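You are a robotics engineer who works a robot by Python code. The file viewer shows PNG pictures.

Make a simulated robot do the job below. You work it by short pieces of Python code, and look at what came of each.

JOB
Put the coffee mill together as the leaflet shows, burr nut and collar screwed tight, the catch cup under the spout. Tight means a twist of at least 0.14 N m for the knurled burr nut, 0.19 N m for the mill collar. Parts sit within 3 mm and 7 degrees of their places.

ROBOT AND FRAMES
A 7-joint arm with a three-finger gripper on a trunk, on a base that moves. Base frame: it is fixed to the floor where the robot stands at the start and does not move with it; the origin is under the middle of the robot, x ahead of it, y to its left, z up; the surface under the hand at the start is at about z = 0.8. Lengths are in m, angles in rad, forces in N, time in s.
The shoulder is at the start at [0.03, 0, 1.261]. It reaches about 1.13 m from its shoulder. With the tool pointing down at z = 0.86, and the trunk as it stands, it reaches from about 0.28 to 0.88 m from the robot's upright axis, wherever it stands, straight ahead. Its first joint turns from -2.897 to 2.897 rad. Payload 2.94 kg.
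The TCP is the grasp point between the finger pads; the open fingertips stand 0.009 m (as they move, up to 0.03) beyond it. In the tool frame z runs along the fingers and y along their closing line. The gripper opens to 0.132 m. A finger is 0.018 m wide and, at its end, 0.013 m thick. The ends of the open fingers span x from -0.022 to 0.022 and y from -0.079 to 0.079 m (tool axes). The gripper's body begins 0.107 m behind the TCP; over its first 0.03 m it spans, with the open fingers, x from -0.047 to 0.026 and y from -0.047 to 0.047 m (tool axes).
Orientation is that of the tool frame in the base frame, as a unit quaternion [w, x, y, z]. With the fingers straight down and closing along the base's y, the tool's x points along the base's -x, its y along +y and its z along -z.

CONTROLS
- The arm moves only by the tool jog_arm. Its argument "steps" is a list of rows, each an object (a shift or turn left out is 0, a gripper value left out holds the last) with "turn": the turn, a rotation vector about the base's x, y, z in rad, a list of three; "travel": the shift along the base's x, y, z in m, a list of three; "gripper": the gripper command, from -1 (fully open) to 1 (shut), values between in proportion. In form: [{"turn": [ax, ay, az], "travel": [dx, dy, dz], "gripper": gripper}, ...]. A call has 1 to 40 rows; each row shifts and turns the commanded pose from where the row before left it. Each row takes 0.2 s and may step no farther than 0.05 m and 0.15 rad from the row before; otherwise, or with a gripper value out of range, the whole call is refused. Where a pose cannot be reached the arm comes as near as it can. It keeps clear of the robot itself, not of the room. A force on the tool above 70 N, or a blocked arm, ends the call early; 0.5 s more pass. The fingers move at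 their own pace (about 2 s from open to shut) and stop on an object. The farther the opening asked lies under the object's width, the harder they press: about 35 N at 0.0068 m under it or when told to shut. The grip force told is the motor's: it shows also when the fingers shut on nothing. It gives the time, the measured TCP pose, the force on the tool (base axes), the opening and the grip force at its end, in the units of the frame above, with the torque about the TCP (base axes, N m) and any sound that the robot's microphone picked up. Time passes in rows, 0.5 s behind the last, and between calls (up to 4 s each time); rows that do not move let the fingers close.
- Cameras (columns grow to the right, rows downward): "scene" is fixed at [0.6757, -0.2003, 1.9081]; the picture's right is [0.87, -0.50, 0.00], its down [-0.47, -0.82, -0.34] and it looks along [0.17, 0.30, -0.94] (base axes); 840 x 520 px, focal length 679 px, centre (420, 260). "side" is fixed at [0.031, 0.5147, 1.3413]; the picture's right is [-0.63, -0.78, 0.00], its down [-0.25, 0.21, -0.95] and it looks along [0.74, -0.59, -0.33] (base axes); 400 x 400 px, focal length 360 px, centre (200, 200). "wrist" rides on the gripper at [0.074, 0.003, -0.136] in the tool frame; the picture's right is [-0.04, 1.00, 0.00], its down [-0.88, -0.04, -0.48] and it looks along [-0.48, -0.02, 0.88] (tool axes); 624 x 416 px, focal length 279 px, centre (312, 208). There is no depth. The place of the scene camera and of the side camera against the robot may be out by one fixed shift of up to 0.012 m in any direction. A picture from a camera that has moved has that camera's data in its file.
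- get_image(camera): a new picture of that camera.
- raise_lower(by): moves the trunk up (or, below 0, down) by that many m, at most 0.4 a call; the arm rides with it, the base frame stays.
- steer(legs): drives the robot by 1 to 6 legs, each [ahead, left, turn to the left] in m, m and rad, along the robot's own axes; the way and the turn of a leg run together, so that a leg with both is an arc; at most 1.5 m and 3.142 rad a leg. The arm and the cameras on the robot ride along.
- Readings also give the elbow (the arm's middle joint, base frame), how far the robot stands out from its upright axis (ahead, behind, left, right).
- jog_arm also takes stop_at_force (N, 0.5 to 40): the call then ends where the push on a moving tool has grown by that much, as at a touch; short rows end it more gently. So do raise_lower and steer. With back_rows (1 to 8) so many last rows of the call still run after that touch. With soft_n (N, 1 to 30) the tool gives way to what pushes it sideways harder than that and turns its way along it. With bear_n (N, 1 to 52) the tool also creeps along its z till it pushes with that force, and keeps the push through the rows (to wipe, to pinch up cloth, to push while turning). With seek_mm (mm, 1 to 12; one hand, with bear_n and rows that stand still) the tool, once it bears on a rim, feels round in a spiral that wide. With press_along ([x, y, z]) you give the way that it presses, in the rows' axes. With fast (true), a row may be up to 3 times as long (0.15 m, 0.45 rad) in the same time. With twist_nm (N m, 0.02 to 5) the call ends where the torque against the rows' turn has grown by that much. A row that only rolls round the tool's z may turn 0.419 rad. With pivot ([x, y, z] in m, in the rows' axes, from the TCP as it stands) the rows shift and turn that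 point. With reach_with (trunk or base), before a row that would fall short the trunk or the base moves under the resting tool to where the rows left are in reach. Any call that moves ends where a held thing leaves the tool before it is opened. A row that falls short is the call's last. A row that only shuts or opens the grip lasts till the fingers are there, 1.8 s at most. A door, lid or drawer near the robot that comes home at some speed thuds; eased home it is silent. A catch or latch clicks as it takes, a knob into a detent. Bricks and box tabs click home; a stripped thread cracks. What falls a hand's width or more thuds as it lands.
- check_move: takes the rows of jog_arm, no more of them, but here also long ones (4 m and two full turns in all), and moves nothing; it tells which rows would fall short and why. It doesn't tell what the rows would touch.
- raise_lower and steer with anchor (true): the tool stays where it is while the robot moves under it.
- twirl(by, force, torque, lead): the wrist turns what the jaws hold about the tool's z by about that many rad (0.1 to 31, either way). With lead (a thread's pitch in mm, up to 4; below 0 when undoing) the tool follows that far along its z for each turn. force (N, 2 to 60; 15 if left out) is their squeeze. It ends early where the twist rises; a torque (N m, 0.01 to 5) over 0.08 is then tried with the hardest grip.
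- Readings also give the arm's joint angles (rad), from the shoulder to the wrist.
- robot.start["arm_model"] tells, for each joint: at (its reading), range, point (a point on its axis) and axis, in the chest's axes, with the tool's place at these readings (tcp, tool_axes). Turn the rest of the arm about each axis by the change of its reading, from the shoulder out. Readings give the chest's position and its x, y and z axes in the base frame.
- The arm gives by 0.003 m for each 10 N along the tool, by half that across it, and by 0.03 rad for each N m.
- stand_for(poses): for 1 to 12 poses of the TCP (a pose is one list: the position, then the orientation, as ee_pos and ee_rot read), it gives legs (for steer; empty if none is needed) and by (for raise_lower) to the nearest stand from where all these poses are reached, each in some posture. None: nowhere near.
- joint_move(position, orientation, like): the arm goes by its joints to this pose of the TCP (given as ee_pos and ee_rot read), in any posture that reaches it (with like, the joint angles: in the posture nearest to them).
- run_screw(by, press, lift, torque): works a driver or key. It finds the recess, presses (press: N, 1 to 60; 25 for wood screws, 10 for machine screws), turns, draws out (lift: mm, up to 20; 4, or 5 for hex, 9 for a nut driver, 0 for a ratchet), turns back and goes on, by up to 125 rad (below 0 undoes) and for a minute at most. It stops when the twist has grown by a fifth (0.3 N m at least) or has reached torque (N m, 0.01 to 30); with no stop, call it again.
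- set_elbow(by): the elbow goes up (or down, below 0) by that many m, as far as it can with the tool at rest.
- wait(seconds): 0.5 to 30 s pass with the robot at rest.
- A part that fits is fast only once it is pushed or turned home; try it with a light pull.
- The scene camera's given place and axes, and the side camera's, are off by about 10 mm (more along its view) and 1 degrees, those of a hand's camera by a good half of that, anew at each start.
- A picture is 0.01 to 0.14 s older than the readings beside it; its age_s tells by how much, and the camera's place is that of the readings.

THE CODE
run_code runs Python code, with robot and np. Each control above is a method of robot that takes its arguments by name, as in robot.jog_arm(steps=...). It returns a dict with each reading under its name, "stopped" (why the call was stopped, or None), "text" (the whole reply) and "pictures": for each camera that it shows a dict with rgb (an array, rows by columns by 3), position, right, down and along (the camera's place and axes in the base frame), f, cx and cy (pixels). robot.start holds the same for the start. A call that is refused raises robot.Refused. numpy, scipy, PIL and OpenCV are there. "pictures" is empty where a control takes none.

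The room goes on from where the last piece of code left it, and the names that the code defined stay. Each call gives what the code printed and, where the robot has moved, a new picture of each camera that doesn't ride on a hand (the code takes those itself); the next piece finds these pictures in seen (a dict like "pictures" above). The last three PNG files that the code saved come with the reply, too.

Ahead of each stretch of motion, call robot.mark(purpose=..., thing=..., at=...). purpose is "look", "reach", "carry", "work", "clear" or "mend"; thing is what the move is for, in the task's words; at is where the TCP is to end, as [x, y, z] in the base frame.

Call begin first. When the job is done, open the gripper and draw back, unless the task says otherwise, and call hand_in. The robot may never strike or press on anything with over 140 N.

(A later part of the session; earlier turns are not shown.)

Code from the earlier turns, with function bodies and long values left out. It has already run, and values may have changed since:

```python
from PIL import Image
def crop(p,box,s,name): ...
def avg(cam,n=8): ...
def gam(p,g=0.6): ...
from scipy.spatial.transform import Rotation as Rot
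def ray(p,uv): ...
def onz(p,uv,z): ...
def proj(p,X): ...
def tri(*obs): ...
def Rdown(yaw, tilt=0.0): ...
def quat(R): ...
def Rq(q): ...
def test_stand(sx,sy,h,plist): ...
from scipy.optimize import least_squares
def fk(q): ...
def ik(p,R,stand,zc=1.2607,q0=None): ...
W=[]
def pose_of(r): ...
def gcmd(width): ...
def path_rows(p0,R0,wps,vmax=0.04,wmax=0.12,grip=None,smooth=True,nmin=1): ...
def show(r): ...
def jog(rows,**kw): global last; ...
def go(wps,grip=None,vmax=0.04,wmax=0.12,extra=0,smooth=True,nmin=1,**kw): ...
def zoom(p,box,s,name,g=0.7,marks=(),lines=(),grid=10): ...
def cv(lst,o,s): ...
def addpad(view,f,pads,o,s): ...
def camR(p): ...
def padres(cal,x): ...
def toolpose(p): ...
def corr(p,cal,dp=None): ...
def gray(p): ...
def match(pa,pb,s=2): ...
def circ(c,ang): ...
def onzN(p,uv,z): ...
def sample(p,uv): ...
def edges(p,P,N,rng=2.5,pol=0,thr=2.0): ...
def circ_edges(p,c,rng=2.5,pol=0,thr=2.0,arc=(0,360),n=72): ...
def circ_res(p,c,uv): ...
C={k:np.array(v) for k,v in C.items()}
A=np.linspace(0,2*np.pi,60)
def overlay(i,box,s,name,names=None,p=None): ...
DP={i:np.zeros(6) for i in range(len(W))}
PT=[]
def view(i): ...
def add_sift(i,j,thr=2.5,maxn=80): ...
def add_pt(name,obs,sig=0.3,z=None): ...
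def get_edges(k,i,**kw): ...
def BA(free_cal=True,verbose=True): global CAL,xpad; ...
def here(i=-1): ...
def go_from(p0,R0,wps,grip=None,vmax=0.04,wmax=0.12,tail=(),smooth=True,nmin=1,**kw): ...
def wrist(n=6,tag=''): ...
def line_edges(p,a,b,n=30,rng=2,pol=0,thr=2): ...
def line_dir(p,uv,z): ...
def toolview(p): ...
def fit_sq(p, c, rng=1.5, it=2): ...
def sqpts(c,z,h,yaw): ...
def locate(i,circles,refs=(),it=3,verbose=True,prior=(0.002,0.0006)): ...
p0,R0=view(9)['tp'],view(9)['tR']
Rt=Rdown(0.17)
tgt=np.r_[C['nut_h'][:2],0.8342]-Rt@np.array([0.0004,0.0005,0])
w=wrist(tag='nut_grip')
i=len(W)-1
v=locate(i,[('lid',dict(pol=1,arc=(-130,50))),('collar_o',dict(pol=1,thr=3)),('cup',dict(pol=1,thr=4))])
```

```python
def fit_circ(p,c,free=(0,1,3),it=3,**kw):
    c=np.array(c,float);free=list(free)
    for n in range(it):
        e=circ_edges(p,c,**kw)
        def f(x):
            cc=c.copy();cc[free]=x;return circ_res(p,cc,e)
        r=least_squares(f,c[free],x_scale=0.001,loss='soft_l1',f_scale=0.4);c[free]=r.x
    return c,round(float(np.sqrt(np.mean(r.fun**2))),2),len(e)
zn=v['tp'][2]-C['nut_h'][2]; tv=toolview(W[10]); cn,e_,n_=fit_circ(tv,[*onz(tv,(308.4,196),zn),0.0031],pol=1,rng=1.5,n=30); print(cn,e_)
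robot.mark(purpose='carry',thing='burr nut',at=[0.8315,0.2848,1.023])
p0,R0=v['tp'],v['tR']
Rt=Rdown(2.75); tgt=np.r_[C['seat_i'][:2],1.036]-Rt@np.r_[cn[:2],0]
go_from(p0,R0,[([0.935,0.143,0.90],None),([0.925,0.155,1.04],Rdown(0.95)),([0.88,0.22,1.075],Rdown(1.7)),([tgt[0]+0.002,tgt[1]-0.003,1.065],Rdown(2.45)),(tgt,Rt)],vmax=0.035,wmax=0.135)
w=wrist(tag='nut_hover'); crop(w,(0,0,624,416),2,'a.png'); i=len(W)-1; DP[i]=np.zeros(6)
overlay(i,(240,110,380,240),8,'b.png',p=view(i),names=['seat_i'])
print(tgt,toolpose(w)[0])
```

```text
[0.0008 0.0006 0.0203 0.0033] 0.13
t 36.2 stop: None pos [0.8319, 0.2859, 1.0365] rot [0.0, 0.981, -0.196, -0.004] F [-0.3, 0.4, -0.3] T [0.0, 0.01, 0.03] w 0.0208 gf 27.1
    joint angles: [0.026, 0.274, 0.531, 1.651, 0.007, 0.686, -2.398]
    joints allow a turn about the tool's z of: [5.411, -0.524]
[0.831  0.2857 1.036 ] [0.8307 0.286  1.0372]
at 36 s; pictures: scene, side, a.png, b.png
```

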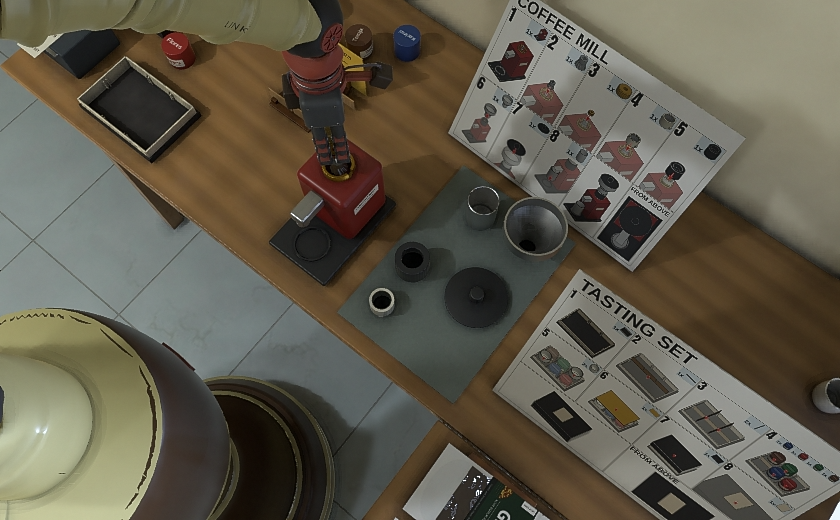

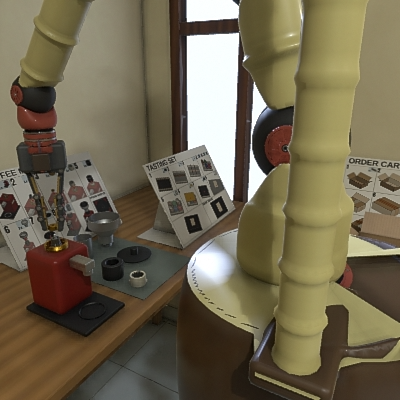

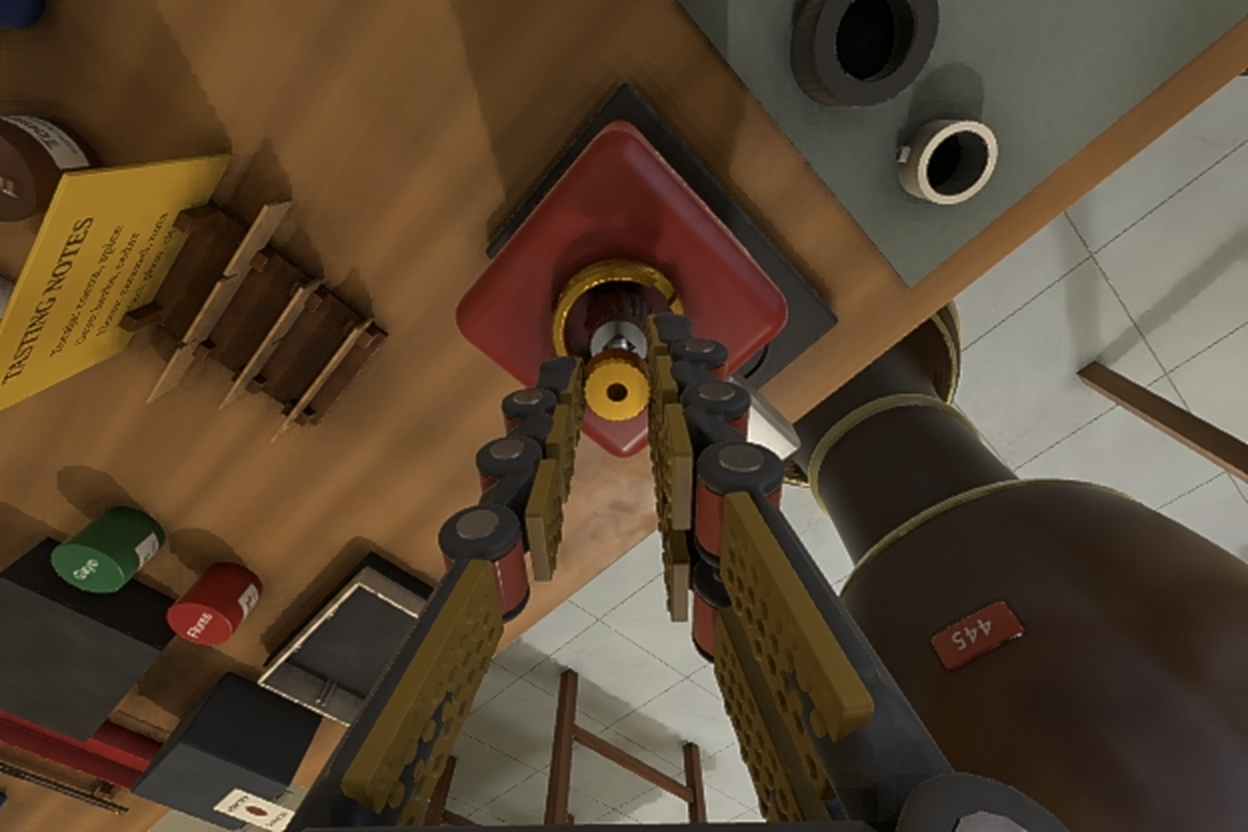

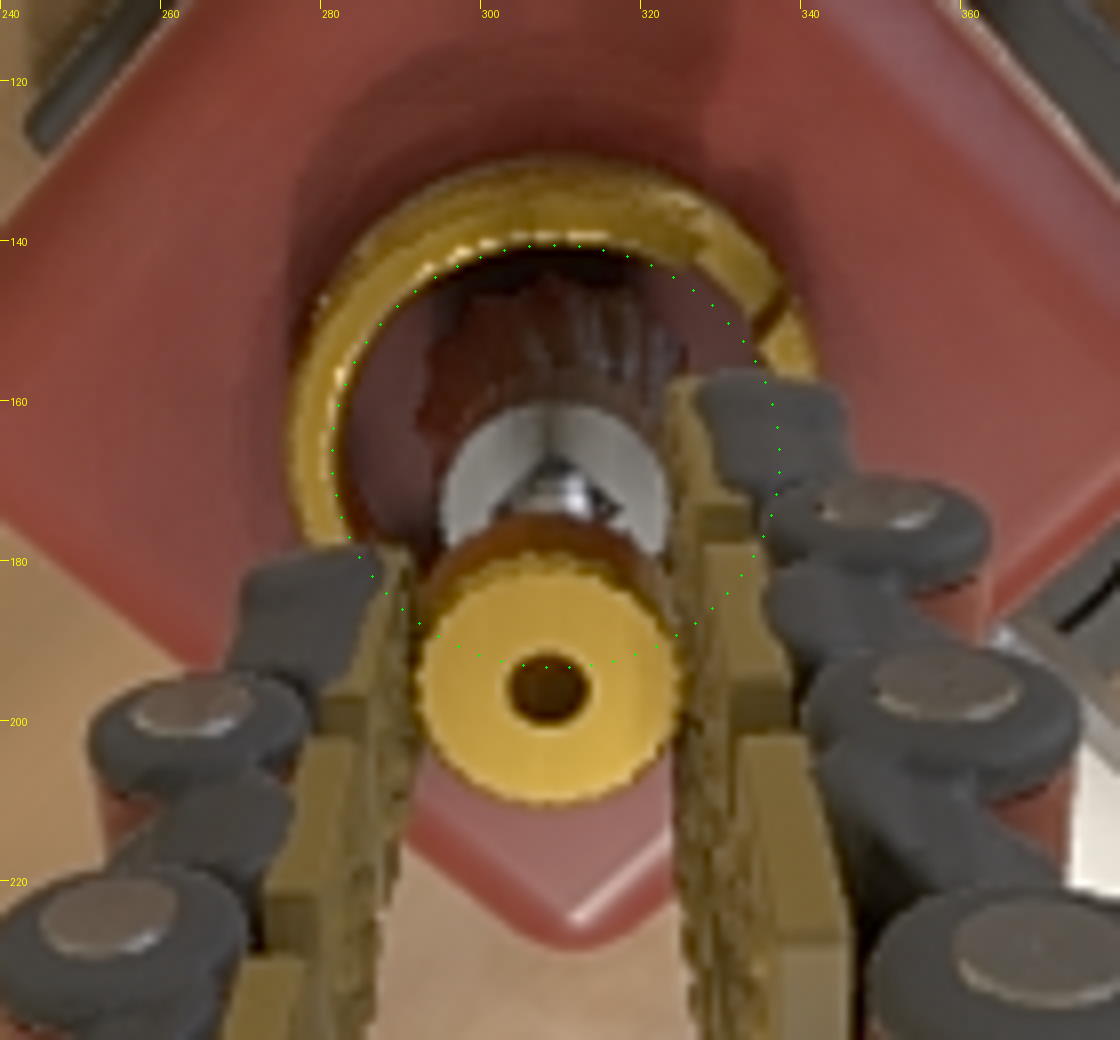

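```python
i=11
add_sift(5,11,3,60)
C['cone_on']=np.r_[C['seat_i'][:2],0.985,0.0101]
v=locate(i,[('seat_i',dict(pol=1,thr=5,arc=(-35,75))),('ring_o',dict(pol=-1,thr=5)),('ring_i',dict(pol=1))])
DP.pop(10,None)
for it in range(1):
    get_edges('seat_i',i,pol=1,thr=5,arc=(-35,75),rng=1.5);get_edges('ring_o',i,pol=-1,thr=5,rng=1.5);get_edges('ring_i',i,pol=1,rng=1.5)
    BA(verbose=False)
v=view(i); print(DP[i],v['tp'],Rot.from_matrix(v['tR']@Rdown(2.75).T).as_rotvec(),C['seat_i'])
print('cone top', fit_circ(v,C['cone_on'],free=(0,1),pol=-1,rng=2,arc=(-110,70)), fit_circ(v,C['cone_on'],free=(0,1,3),pol=-1,rng=2,arc=(-110,70)))
tv=toolview(W[i]); cn,e_,n_=fit_circ(tv,cn,pol=1,rng=1.5,n=30); print(cn,e_)
print('nut bottom',v['tp']+v['tR']@[cn[0],cn[1],0.031])
```

```text
sift 5 11 14
view 11 dp [ 0.0029 -0.001   0.0018 -0.0004  0.0002 -0.0004] pts 0 [('seat_i', 72, 0.15), ('ring_o', 72, 0.16), ('ring_i', 72, 0.16)] tp [0.8302 0.2861 1.0368]

CAL [ 0.0053 -0.0064 -0.0073  0.0027  0.0027  0.0036] sd [0.001  0.0013 0.0016 0.0003 0.0002 0.0008]
pad [0.0087 0.013  0.0303 0.0011 0.0252 0.0314 0.0513 0.0577 0.0771 0.029 ]
[ 0.0007  0.0001  0.0026 -0.0001  0.0003 -0.001 ] [0.8305 0.2862 1.0362] [ 0.0018  0.0051 -0.001 ] [0.8318 0.2848 0.9707 0.0212]
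cone top (array([0.8327, 0.2844, 0.985 , 0.0101]), 0.15, 72) (array([0.8329, 0.2843, 0.985 , 0.01  ]), 0.13, 72)
[0.0008 0.0005 0.0203 0.0032] 0.09
nut bottom [0.8309 0.2855 1.0052]
at 36 s; pictures: none, as the robot has not moved
```

```python
p0,R0=v['tp'],v['tR']
Rt=Rdown(2.75); tgt=np.r_[C['seat_i'][:2],1.030]-Rt@np.r_[cn[:2],0]
rows=path_rows(p0,R0,[(tgt,Rt)],vmax=0.004,smooth=False)+[{'travel':[0,0,-0.002]} for k in range(8)]
jog(rows,stop_at_force=3)
w=wrist(tag='nut_touch'); i=len(W)-1
NUTC=[('seat_i',dict(pol=1,thr=5,arc=(-35,60))),('ring_o',dict(pol=-1,thr=5)),('ring_i',dict(pol=1))]
v=locate(i,NUTC,refs=(11,))
tv=toolview(W[i]); cn2,e_,n_=fit_circ(tv,cn,pol=1,rng=1.5,n=30); print(cn2,e_)
print('nut bottom',v['tp']+v['tR']@[cn2[0],cn2[1],0.031],C['seat_i'],Rot.from_matrix(v['tR']@Rdown(2.75).T).as_rotvec())
zoom(w,(250,120,370,240),9,'a.png',lines=[proj(v,circ(C['seat_i'],A))])
```

```text
t 38.6 stop: stopped in row 10: the force on the tool changed by as much as was asked; the commanded pose now lies on the row's line, as far along as the tool got pos [0.8317, 0.2859, 1.0194] rot [0.002, 0.981, -0.196, 0.001] F [-1.3, -0.9, -0.5] T [0.0, -0.04, 0.01] w 0.0208 gf 27.1
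    joint angles: [0.024, 0.295, 0.546, 1.646, -0.003, 0.651, -2.386]
    joints allow a turn about the tool's z of: [5.411, -0.524]
    stopped in row 10: the force on the tool changed by as much as was asked; the commanded pose now lies on the row's line, as far along as the tool got
view 12 dp [-0.001  -0.0002  0.0024 -0.0002 -0.0011 -0.0008] pts 2 [('seat_i', 72, 0.12), ('ring_o', 71, 0.17), ('ring_i', 72, 0.15)] tp [0.8309 0.2857 1.018 ]
[0.0009 0.0005 0.0203 0.0032] 0.14
nut bottom [0.8316 0.2847 0.987 ] [0.8318 0.2848 0.9707 0.0212] [-0.0044 -0.0021 -0.0014]
at 39 s; pictures: scene, side, a.png
```

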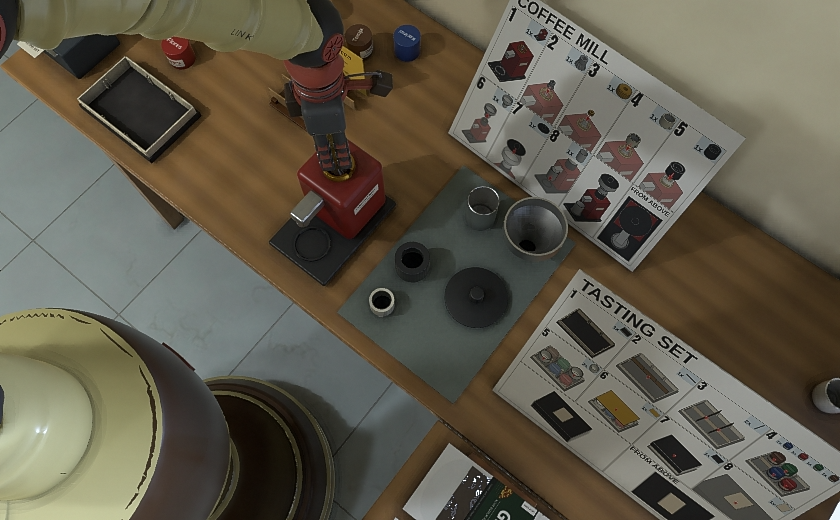

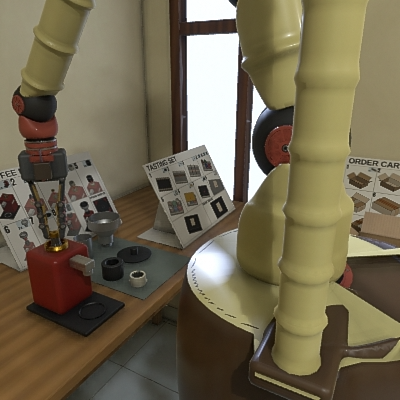

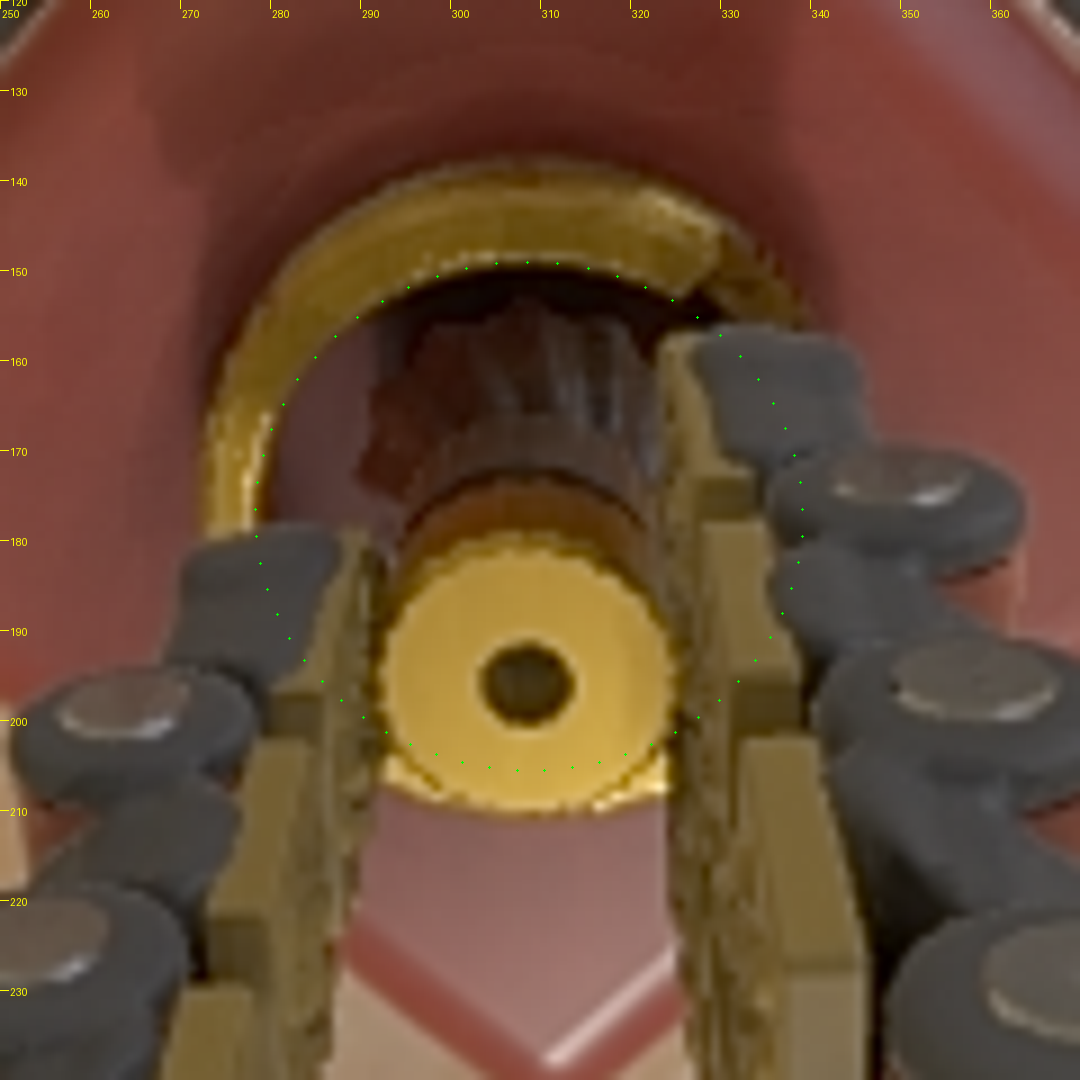

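```python
robot.mark(purpose='work',thing='burr nut',at=[0.8315,0.2848,1.014])
piv=[float(x) for x in v['tR']@np.array([0.0007,0.0005,0.025])]
rows=[{}]+[{'turn':[0,0,-a]} for a in [0.15,0.3]+[0.4]*11+[0.25,0.1]]
try:
    jog(rows,bear_n=4,twist_nm=0.12,pivot=piv)
except robot.Refused as e:
    print('refused',e)
```

```text
t 42.8 stop: None pos [0.83, 0.2844, 1.0191] rot [-0.001, 0.941, 0.339, -0.001] F [0.8, 0.9, 3.8] T [0.0, 0.01, 0.02] w 0.0208 gf 26.6
    joint angles: [0.028, 0.286, 0.564, 1.639, 0.003, 0.649, 2.803]
    joints allow a turn about the tool's z of: [0.175, -5.76]
at 43 s; pictures: scene, side
```

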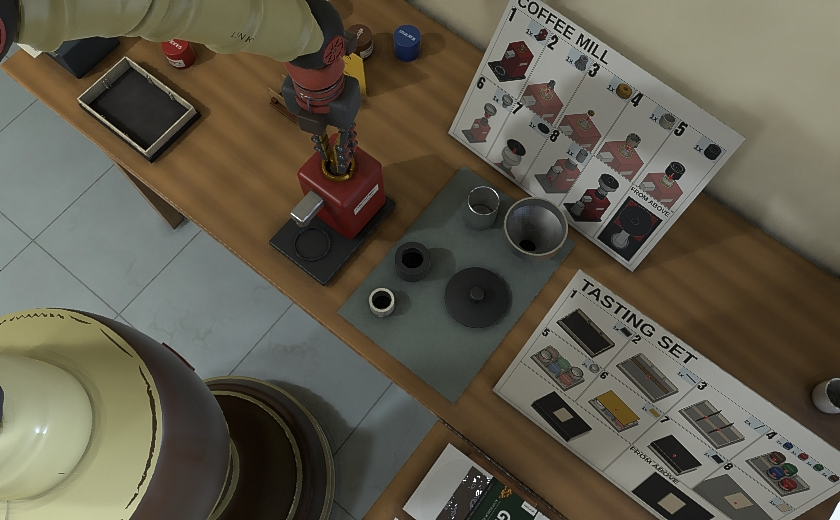

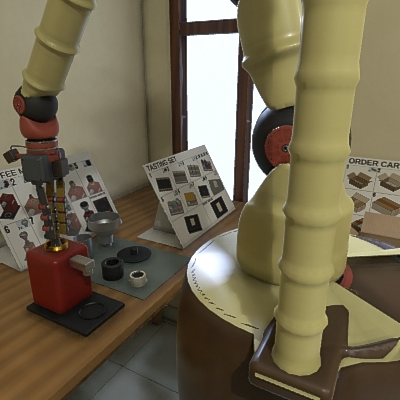

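```python
w=wrist(tag='nut_turn1'); i=len(W)-1; DP[i]=np.zeros(6)
print(toolpose(w)[0])
crop(w,(0,0,624,416),2,'a.png')
yaw_of=lambda R: np.arctan2(-R[1,0],-R[0,0])
yw=np.degrees(yaw_of(toolpose(w)[1])); print(yw)
v=locate(i,[('seat_i',dict(pol=1,thr=5,arc=(yw+180-15,yw+180+75)))])
tv=toolview(W[i]); cn2,e_,n_=fit_circ(tv,cn,pol=1,rng=1.5,n=30); print(cn2,e_)
print('nut bottom',v['tp']+v['tR']@[cn2[0],cn2[1],0.031])
zoom(w,(250,120,370,240),9,'b.png',lines=[proj(v,circ(C['seat_i'],A))])
```

```text
[0.8314 0.2855 1.0176]
-140.5174170950961
view 13 dp [-0.0001  0.0003 -0.     -0.0006 -0.001   0.0004] pts 0 [('seat_i', 72, 0.22)] tp [0.8308 0.2846 1.018 ]
[0.0009 0.0006 0.0203 0.0032] 0.16
nut bottom [0.8319 0.2847 0.987 ]
at 43 s; pictures: a.png, b.png
```

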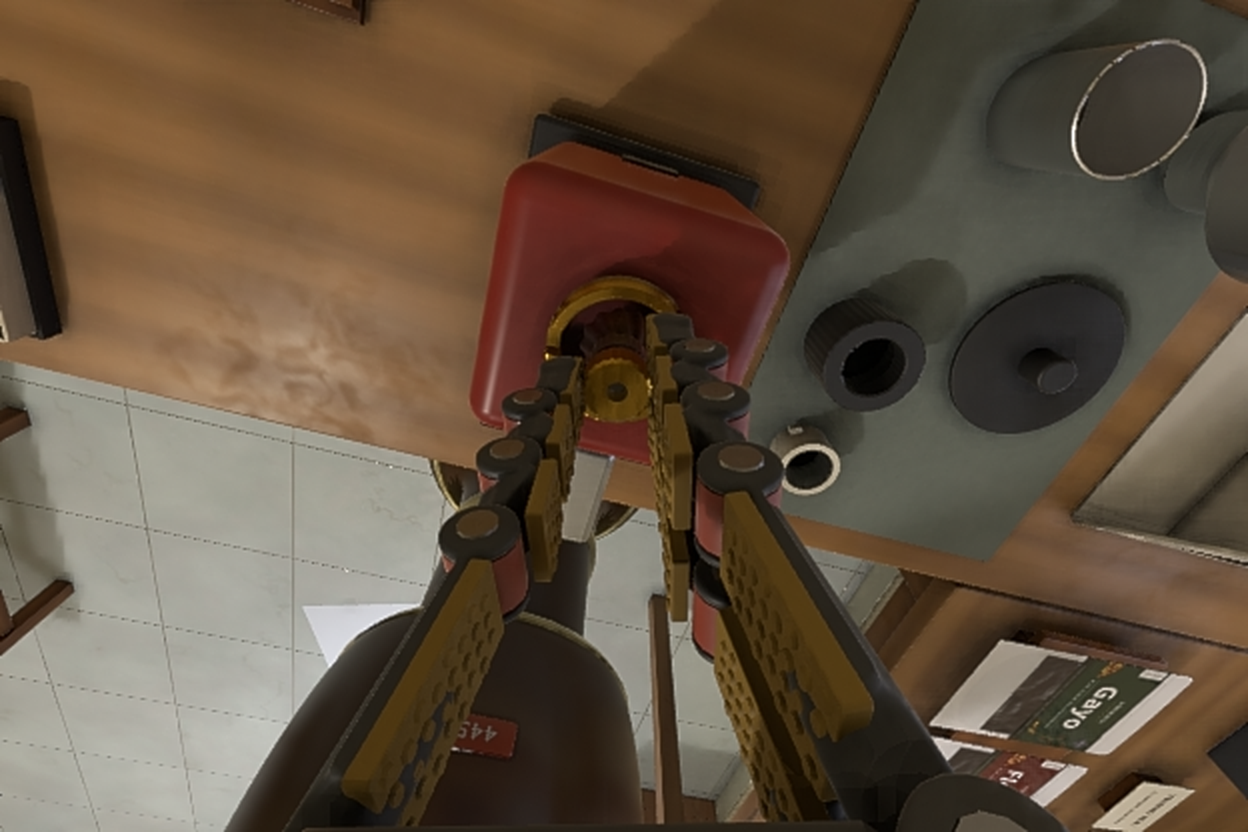

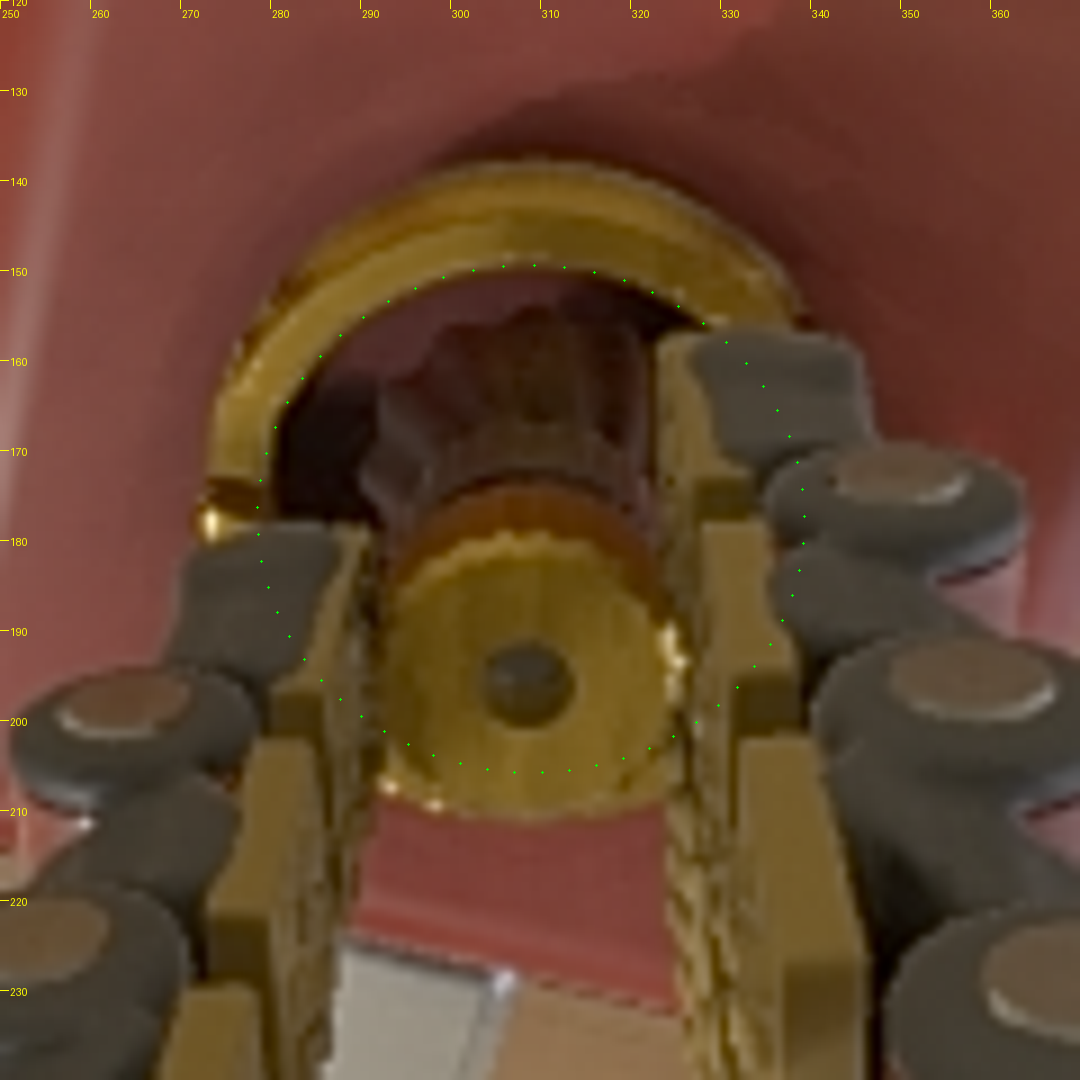

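```python
v=locate(13,[('seat_i',dict(pol=1,thr=5,arc=(yw+180-15,yw+180+75))),('cup',dict(pol=1,thr=4)),('lid',dict(pol=1,arc=(200,330))),('ring_i',dict(pol=1,arc=(0,90)))])
last=robot.twirl(by=25.0,force=15,torque=0.2,lead=1.0); show(last)
w=wrist(tag='nut_twirl'); i=len(W)-1; DP[i]=np.zeros(6); print(toolpose(w)[0],yaw_of(toolpose(w)[1]))
zoom(w,(250,120,370,240),9,'b.png'); crop(w,(0,0,624,416),2,'a.png')
```

```text
view 13 dp [-0.0003 -0.003  -0.0001 -0.0011 -0.0012 -0.001 ] pts 0 [('seat_i', 72, 0.26), ('cup', 72, 0.36), ('lid', 72, 0.16), ('ring_i', 72, 0.11)] tp [0.8303 0.2844 1.0166]
t 107.8 stop: None pos [0.8319, 0.2858, 1.0159] rot [-0.007, 0.911, 0.412, -0.004] F [-0.4, -0.5, 0.1] T [-0.06, 0.02, 0.02] w 0.0314 gf 0.1
    mean force: [-0.54, -0.17, -0.32]
    joint angles: [0.035, 0.274, 0.606, 1.602, 0.024, 0.663, 2.62]
    fingers rolled: 18.675
    strokes: 7
[0.831  0.2859 1.0137] -2.290961502680659
at 108 s; pictures: scene, side, b.png, a.png
```

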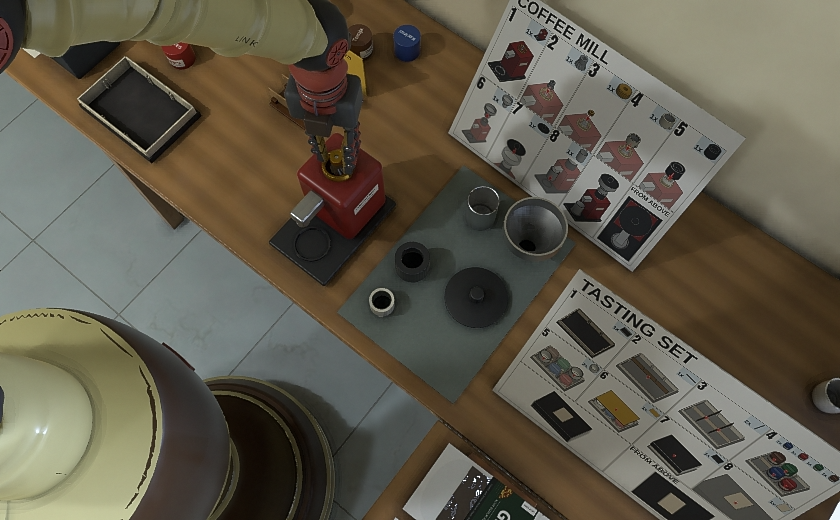

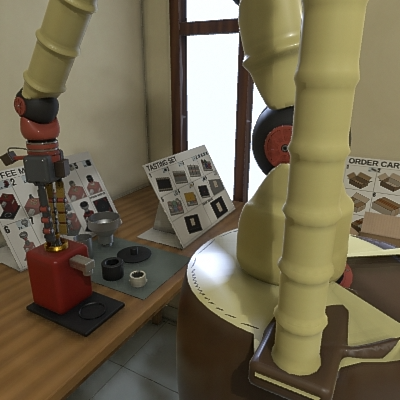

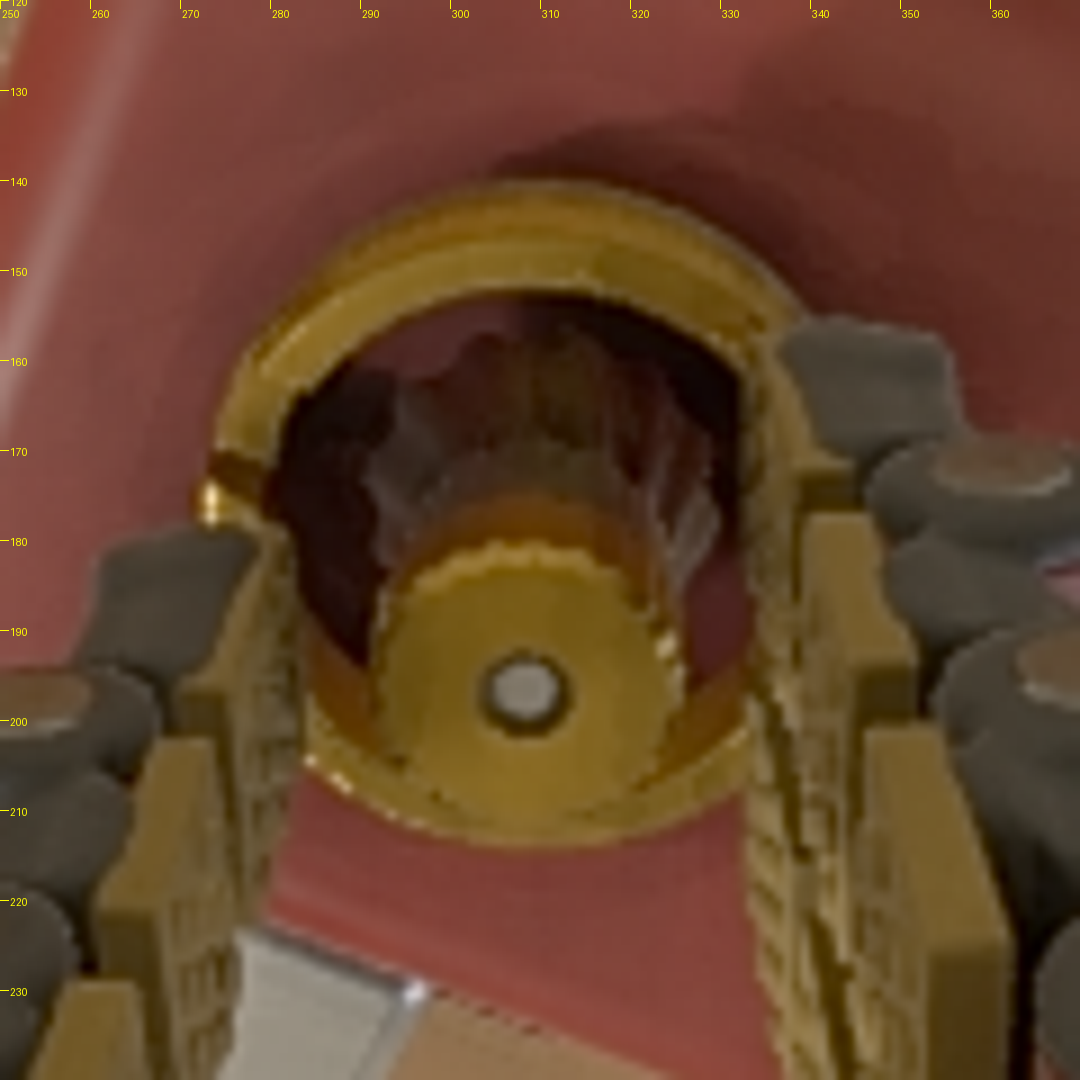

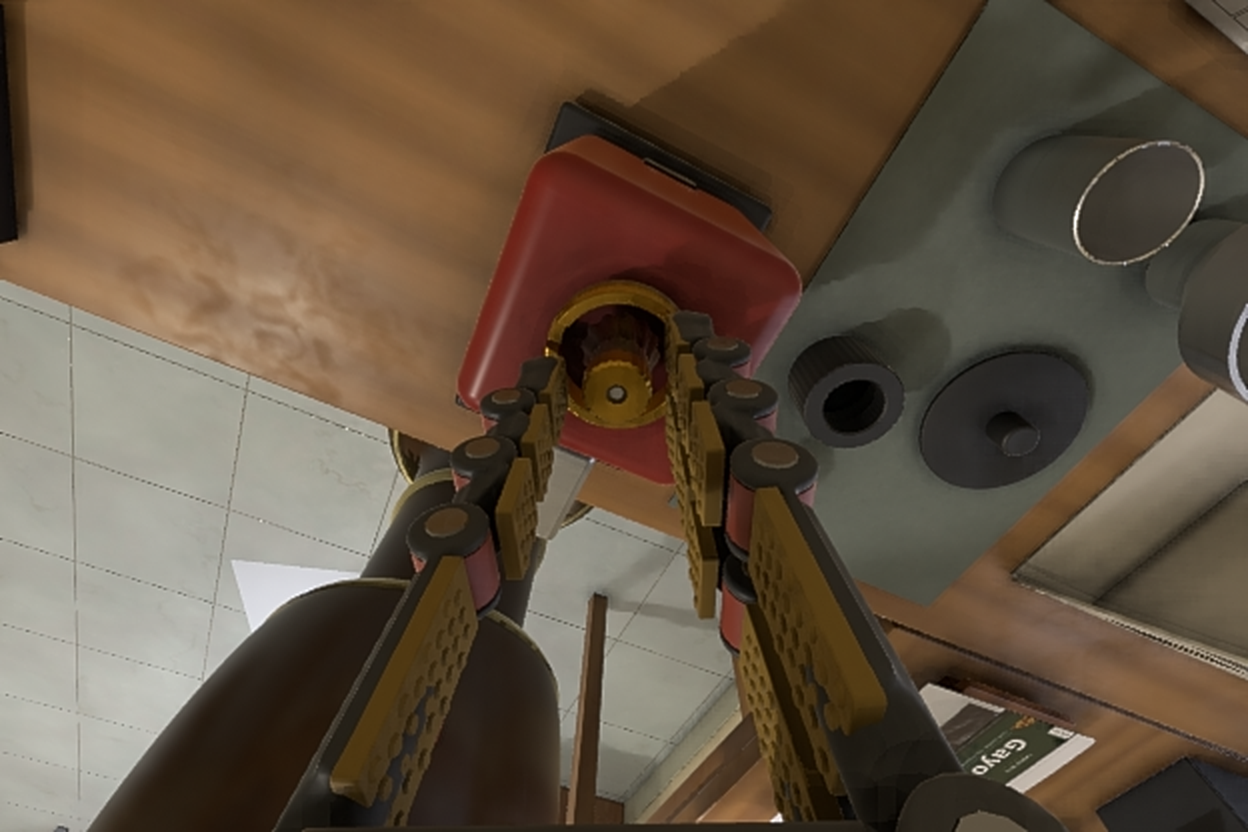

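```python
print(last['text']); print({k:v for k,v in last.items() if k not in ('text','pictures')})
B_C=[('seat_i',dict(pol=1,thr=5,arc=(35,110))),('cup',dict(pol=1,thr=4)),('lid',dict(pol=1,arc=(200,330))),('collar_o',dict(pol=1,thr=3,arc=(150,290)))]
v=locate(14,B_C); print(Rot.from_matrix(v['tR']@Rdown(yaw_of(v['tR'])).T).as_rotvec())
last=robot.twirl(by=8.0,force=15,torque=0.2,lead=1.0); print(last['text'],last['stopped'])
w=wrist(tag='nut_twirl2'); i=len(W)-1; DP[i]=np.zeros(6); print(toolpose(w)[0],yaw_of(toolpose(w)[1]))
zoom(w,(250,120,370,240),9,'b.png'); crop(w,(0,0,624,416),2,'a.png')
```

```text
time_s: 107.8
ee_pos: [0.8319, 0.2858, 1.0159]
ee_rot: [-0.007, 0.911, 0.412, -0.004]
ft_force: [-0.4, -0.5, 0.1]
mean force: [-0.54, -0.17, -0.32]
torque: [-0.06, 0.02, 0.02]
gripper_width: 0.0314
grasp_force: 0.1
joint angles: [0.035, 0.274, 0.606, 1.602, 0.024, 0.663, 2.62]
elbow: [0.5629, 0.1824, 1.5861]
trunk travel left (down, up): [-0.325, 0.215]
robot x, y, heading: [0.29, 0.0815, 0.383]
stands out: [0.671, 0.294, 0.276, 0.27]
chest position: [0.2944, 0.0843, 1.2594]
chest axes: [[0.9274, 0.3739, -0.0048], [-0.3739, 0.9275, -0.0008], [0.0042, 0.0025, 1.0]]
fingers rolled: 18.675
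strokes: 7
{'stopped': None, 'time_s': 107.8, 'ee_pos': [0.8319, 0.2858, 1.0159], 'ee_rot': [-0.007, 0.911, 0.412, -0.004], 'ft_force': [-0.4, -0.5, 0.1], 'mean force': [-0.54, -0.17, -0.32], 'torque': [-0.06, 0.02, 0.02], 'gripper_width': 0.0314, 'grasp_force': 0.1, 'joint angles': [0.035, 0.274, 0.606, 1.602, 0.024, 0.663, 2.62], 'elbow': [0.5629, 0.1824, 1.5861], 'trunk travel left (down, up)': [-0.325, 0.215], 'robot x, y, heading': [0.29, 0.0815, 0.383], 'stands out': [0.671, 0.294, 0.276, 0.27], 'chest position': [0.2944, 0.0843, 1.2594], 'chest axes': [[0.9274, 0.3739, -0.0048], [-0.3739, 0.9275, -0.0008], [0.0042, 0.0025, 1.0]], 'fingers rolled': 18.675, 'strokes': 7}
view 14 dp [-0.0017 -0.0016 -0.0014  0.0005 -0.0017 -0.0004] pts 0 [('seat_i', 72, 0.28), ('cup', 72, 0.27), ('lid', 72, 0.16), ('collar_o', 72, 0.35)] tp [0.8315 0.2842 1.0133]
[0.0115 0.0099 0.    ]
time_s: 128.8
ee_pos: [0.8324, 0.284, 1.0126]
ee_rot: [-0.008, 0.38, 0.925, 0.0]
ft_force: [0.1, 0.4, -1.1]
mean force: [0.08, -0.16, -0.31]
torque: [0.04, -0.02, -0.02]
gripper_width: 0.0314
grasp_force: 0.0
joint angles: [0.033, 0.274, 0.614, 1.595, 0.017, 0.667, 1.115]
elbow: [0.5623, 0.1804, 1.5864]
trunk travel left (down, up): [-0.325, 0.215]
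robot x, y, heading: [0.29, 0.0815, 0.383]
stands out: [0.636, 0.294, 0.276, 0.27]
chest position: [0.2943, 0.0843, 1.2594]
chest axes: [[0.9274, 0.3739, -0.0048], [-0.3739, 0.9275, -0.0008], [0.0041, 0.0025, 1.0]]
fingers rolled: 1.484
strokes: 3
stopped: the twist at the wrist rose to the torque asked for the twist at the wrist rose to the torque asked for
[0.8315 0.2845 1.0138] -0.780295563817236
at 129 s; pictures: scene, side, b.png, a.png
```

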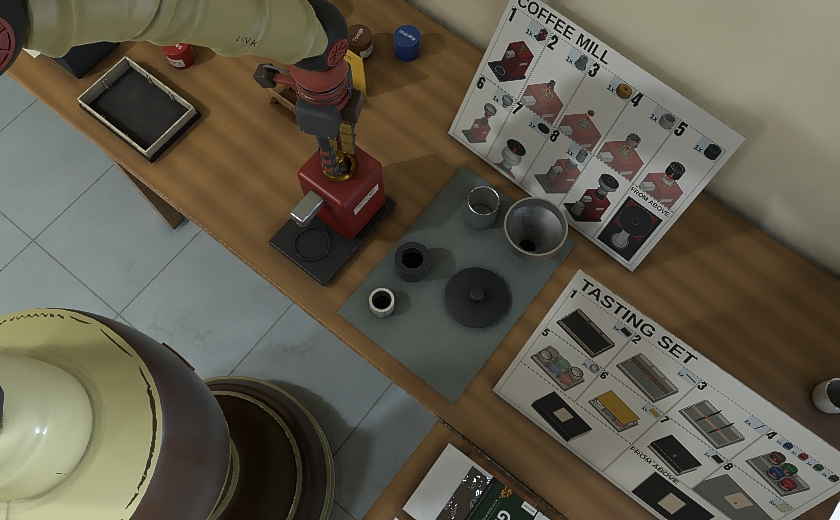

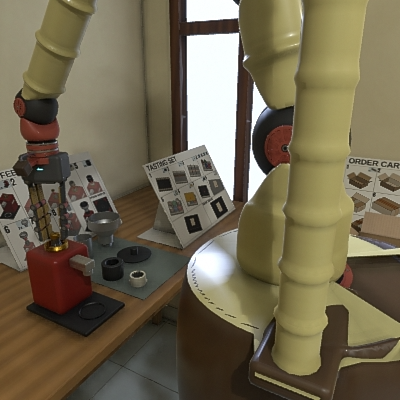

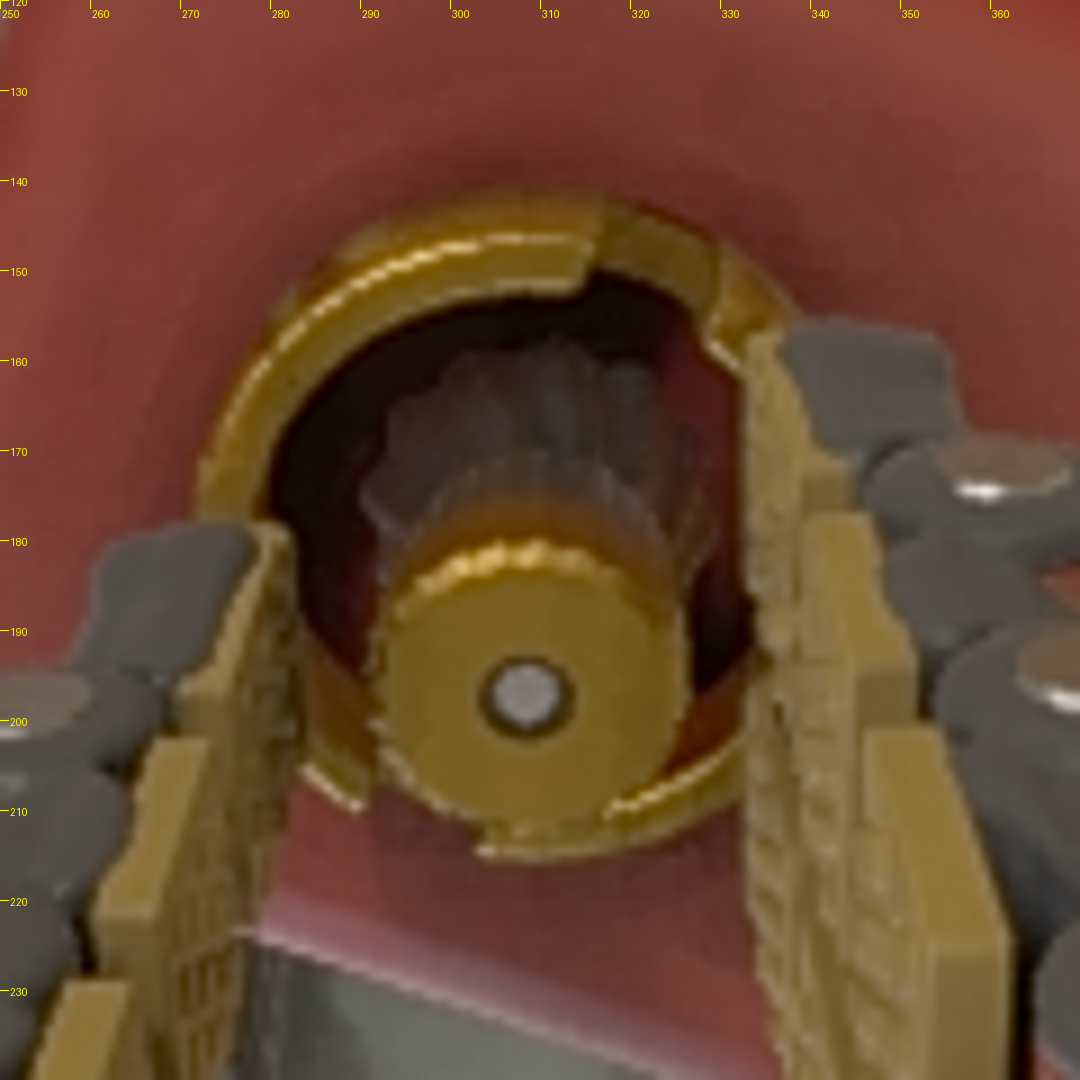

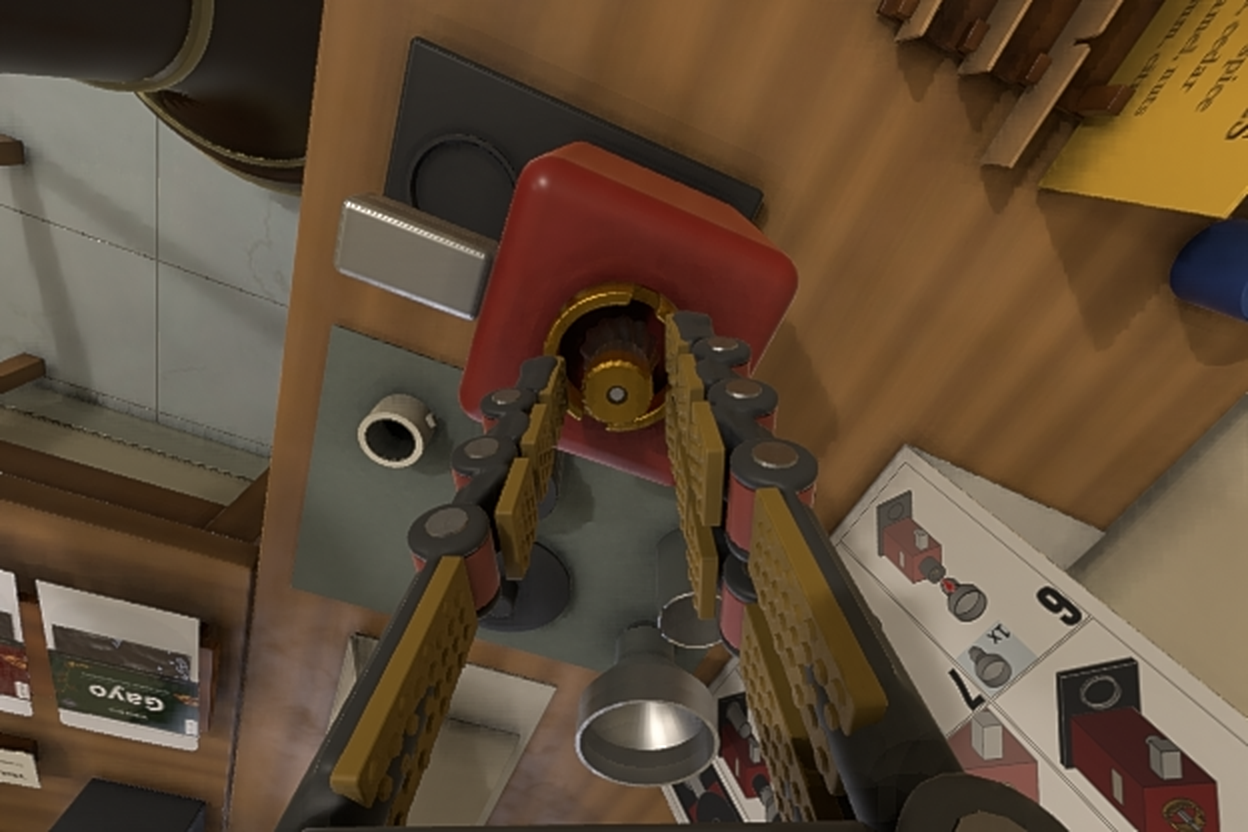

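```python
v=locate(15,[('seat_i',dict(pol=1,thr=5,arc=(128,200))),('ring_o',dict(pol=-1,thr=5)),('ring_i',dict(pol=1)),('hopper',dict(pol=1))])
print('nut',fit_circ(v,[*C['seat_i'][:2],0.9935,0.0033],free=(0,1),pol=1,rng=1.2,n=30))
def lugbox(c,az,r0,r1,hw,z0,z1):
    e=np.array([np.cos(az),np.sin(az),0]);t=np.array([-np.sin(az),np.cos(az),0]);o=np.array([c[0],c[1],0.])
    K=[o+e*r+t*s*hw+[0,0,z] for z in (z0,z1) for r,s in ((r0,-1),(r1,-1),(r1,1),(r0,1))]
    E=[(0,1),(1,2),(2,3),(4,5),(5,6),(6,7),(7,4),(0,4),(1,5),(2,6),(3,7)]
    return np.concatenate([K[a]+np.linspace(0,1,8)[:,None]*(K[b]-K[a]) for a,b in E])
def tile(ims,name,cols=3):
    w_=max(i.width for i in ims);h_=max(i.height for i in ims);rows=-(-len(ims)//cols)
    T=Image.new('RGB',(w_*cols,h_*rows))
    for k,im in enumerate(ims): T.paste(im,((k%cols)*w_,(k//cols)*h_))
    T.save(name)
def lugviews(az,r1,hw,z0,z1,name,ov=True):
    ims=[]
    for j,s in ((2,0),(3,0),(5,1),(11,1),(13,1),(15,1)):
        vv=view(j);B=lugbox(C['ring_o'],az+s*np.pi,0.0207,r1,hw,z0,z1);U=proj(vv,B);m=np.round(U.mean(0)).astype(int)
        ims.append(zoom(W[j],(m[0]-14,m[1]-14,m[0]+14,m[1]+14),16,None,lines=[U] if ov else [],grid=5))
    tile(ims,name)
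lugviews(np.pi+0.98,0.025,0.004,0.805,0.81,'a.png');lugviews(np.pi+0.98,0.025,0.004,0.805,0.81,'b.png',False)
```

```text
view 15 dp [-0.      0.0011 -0.      0.0008 -0.0006 -0.0012] pts 0 [('seat_i', 72, 0.12), ('ring_o', 71, 0.15), ('ring_i', 72, 0.15), ('hopper', 67, 0.19)] tp [0.8323 0.284  1.0126]
nut (array([0.832 , 0.2849, 0.9935, 0.0033]), 0.1, 30)
at 129 s; pictures: a.png, b.png
```

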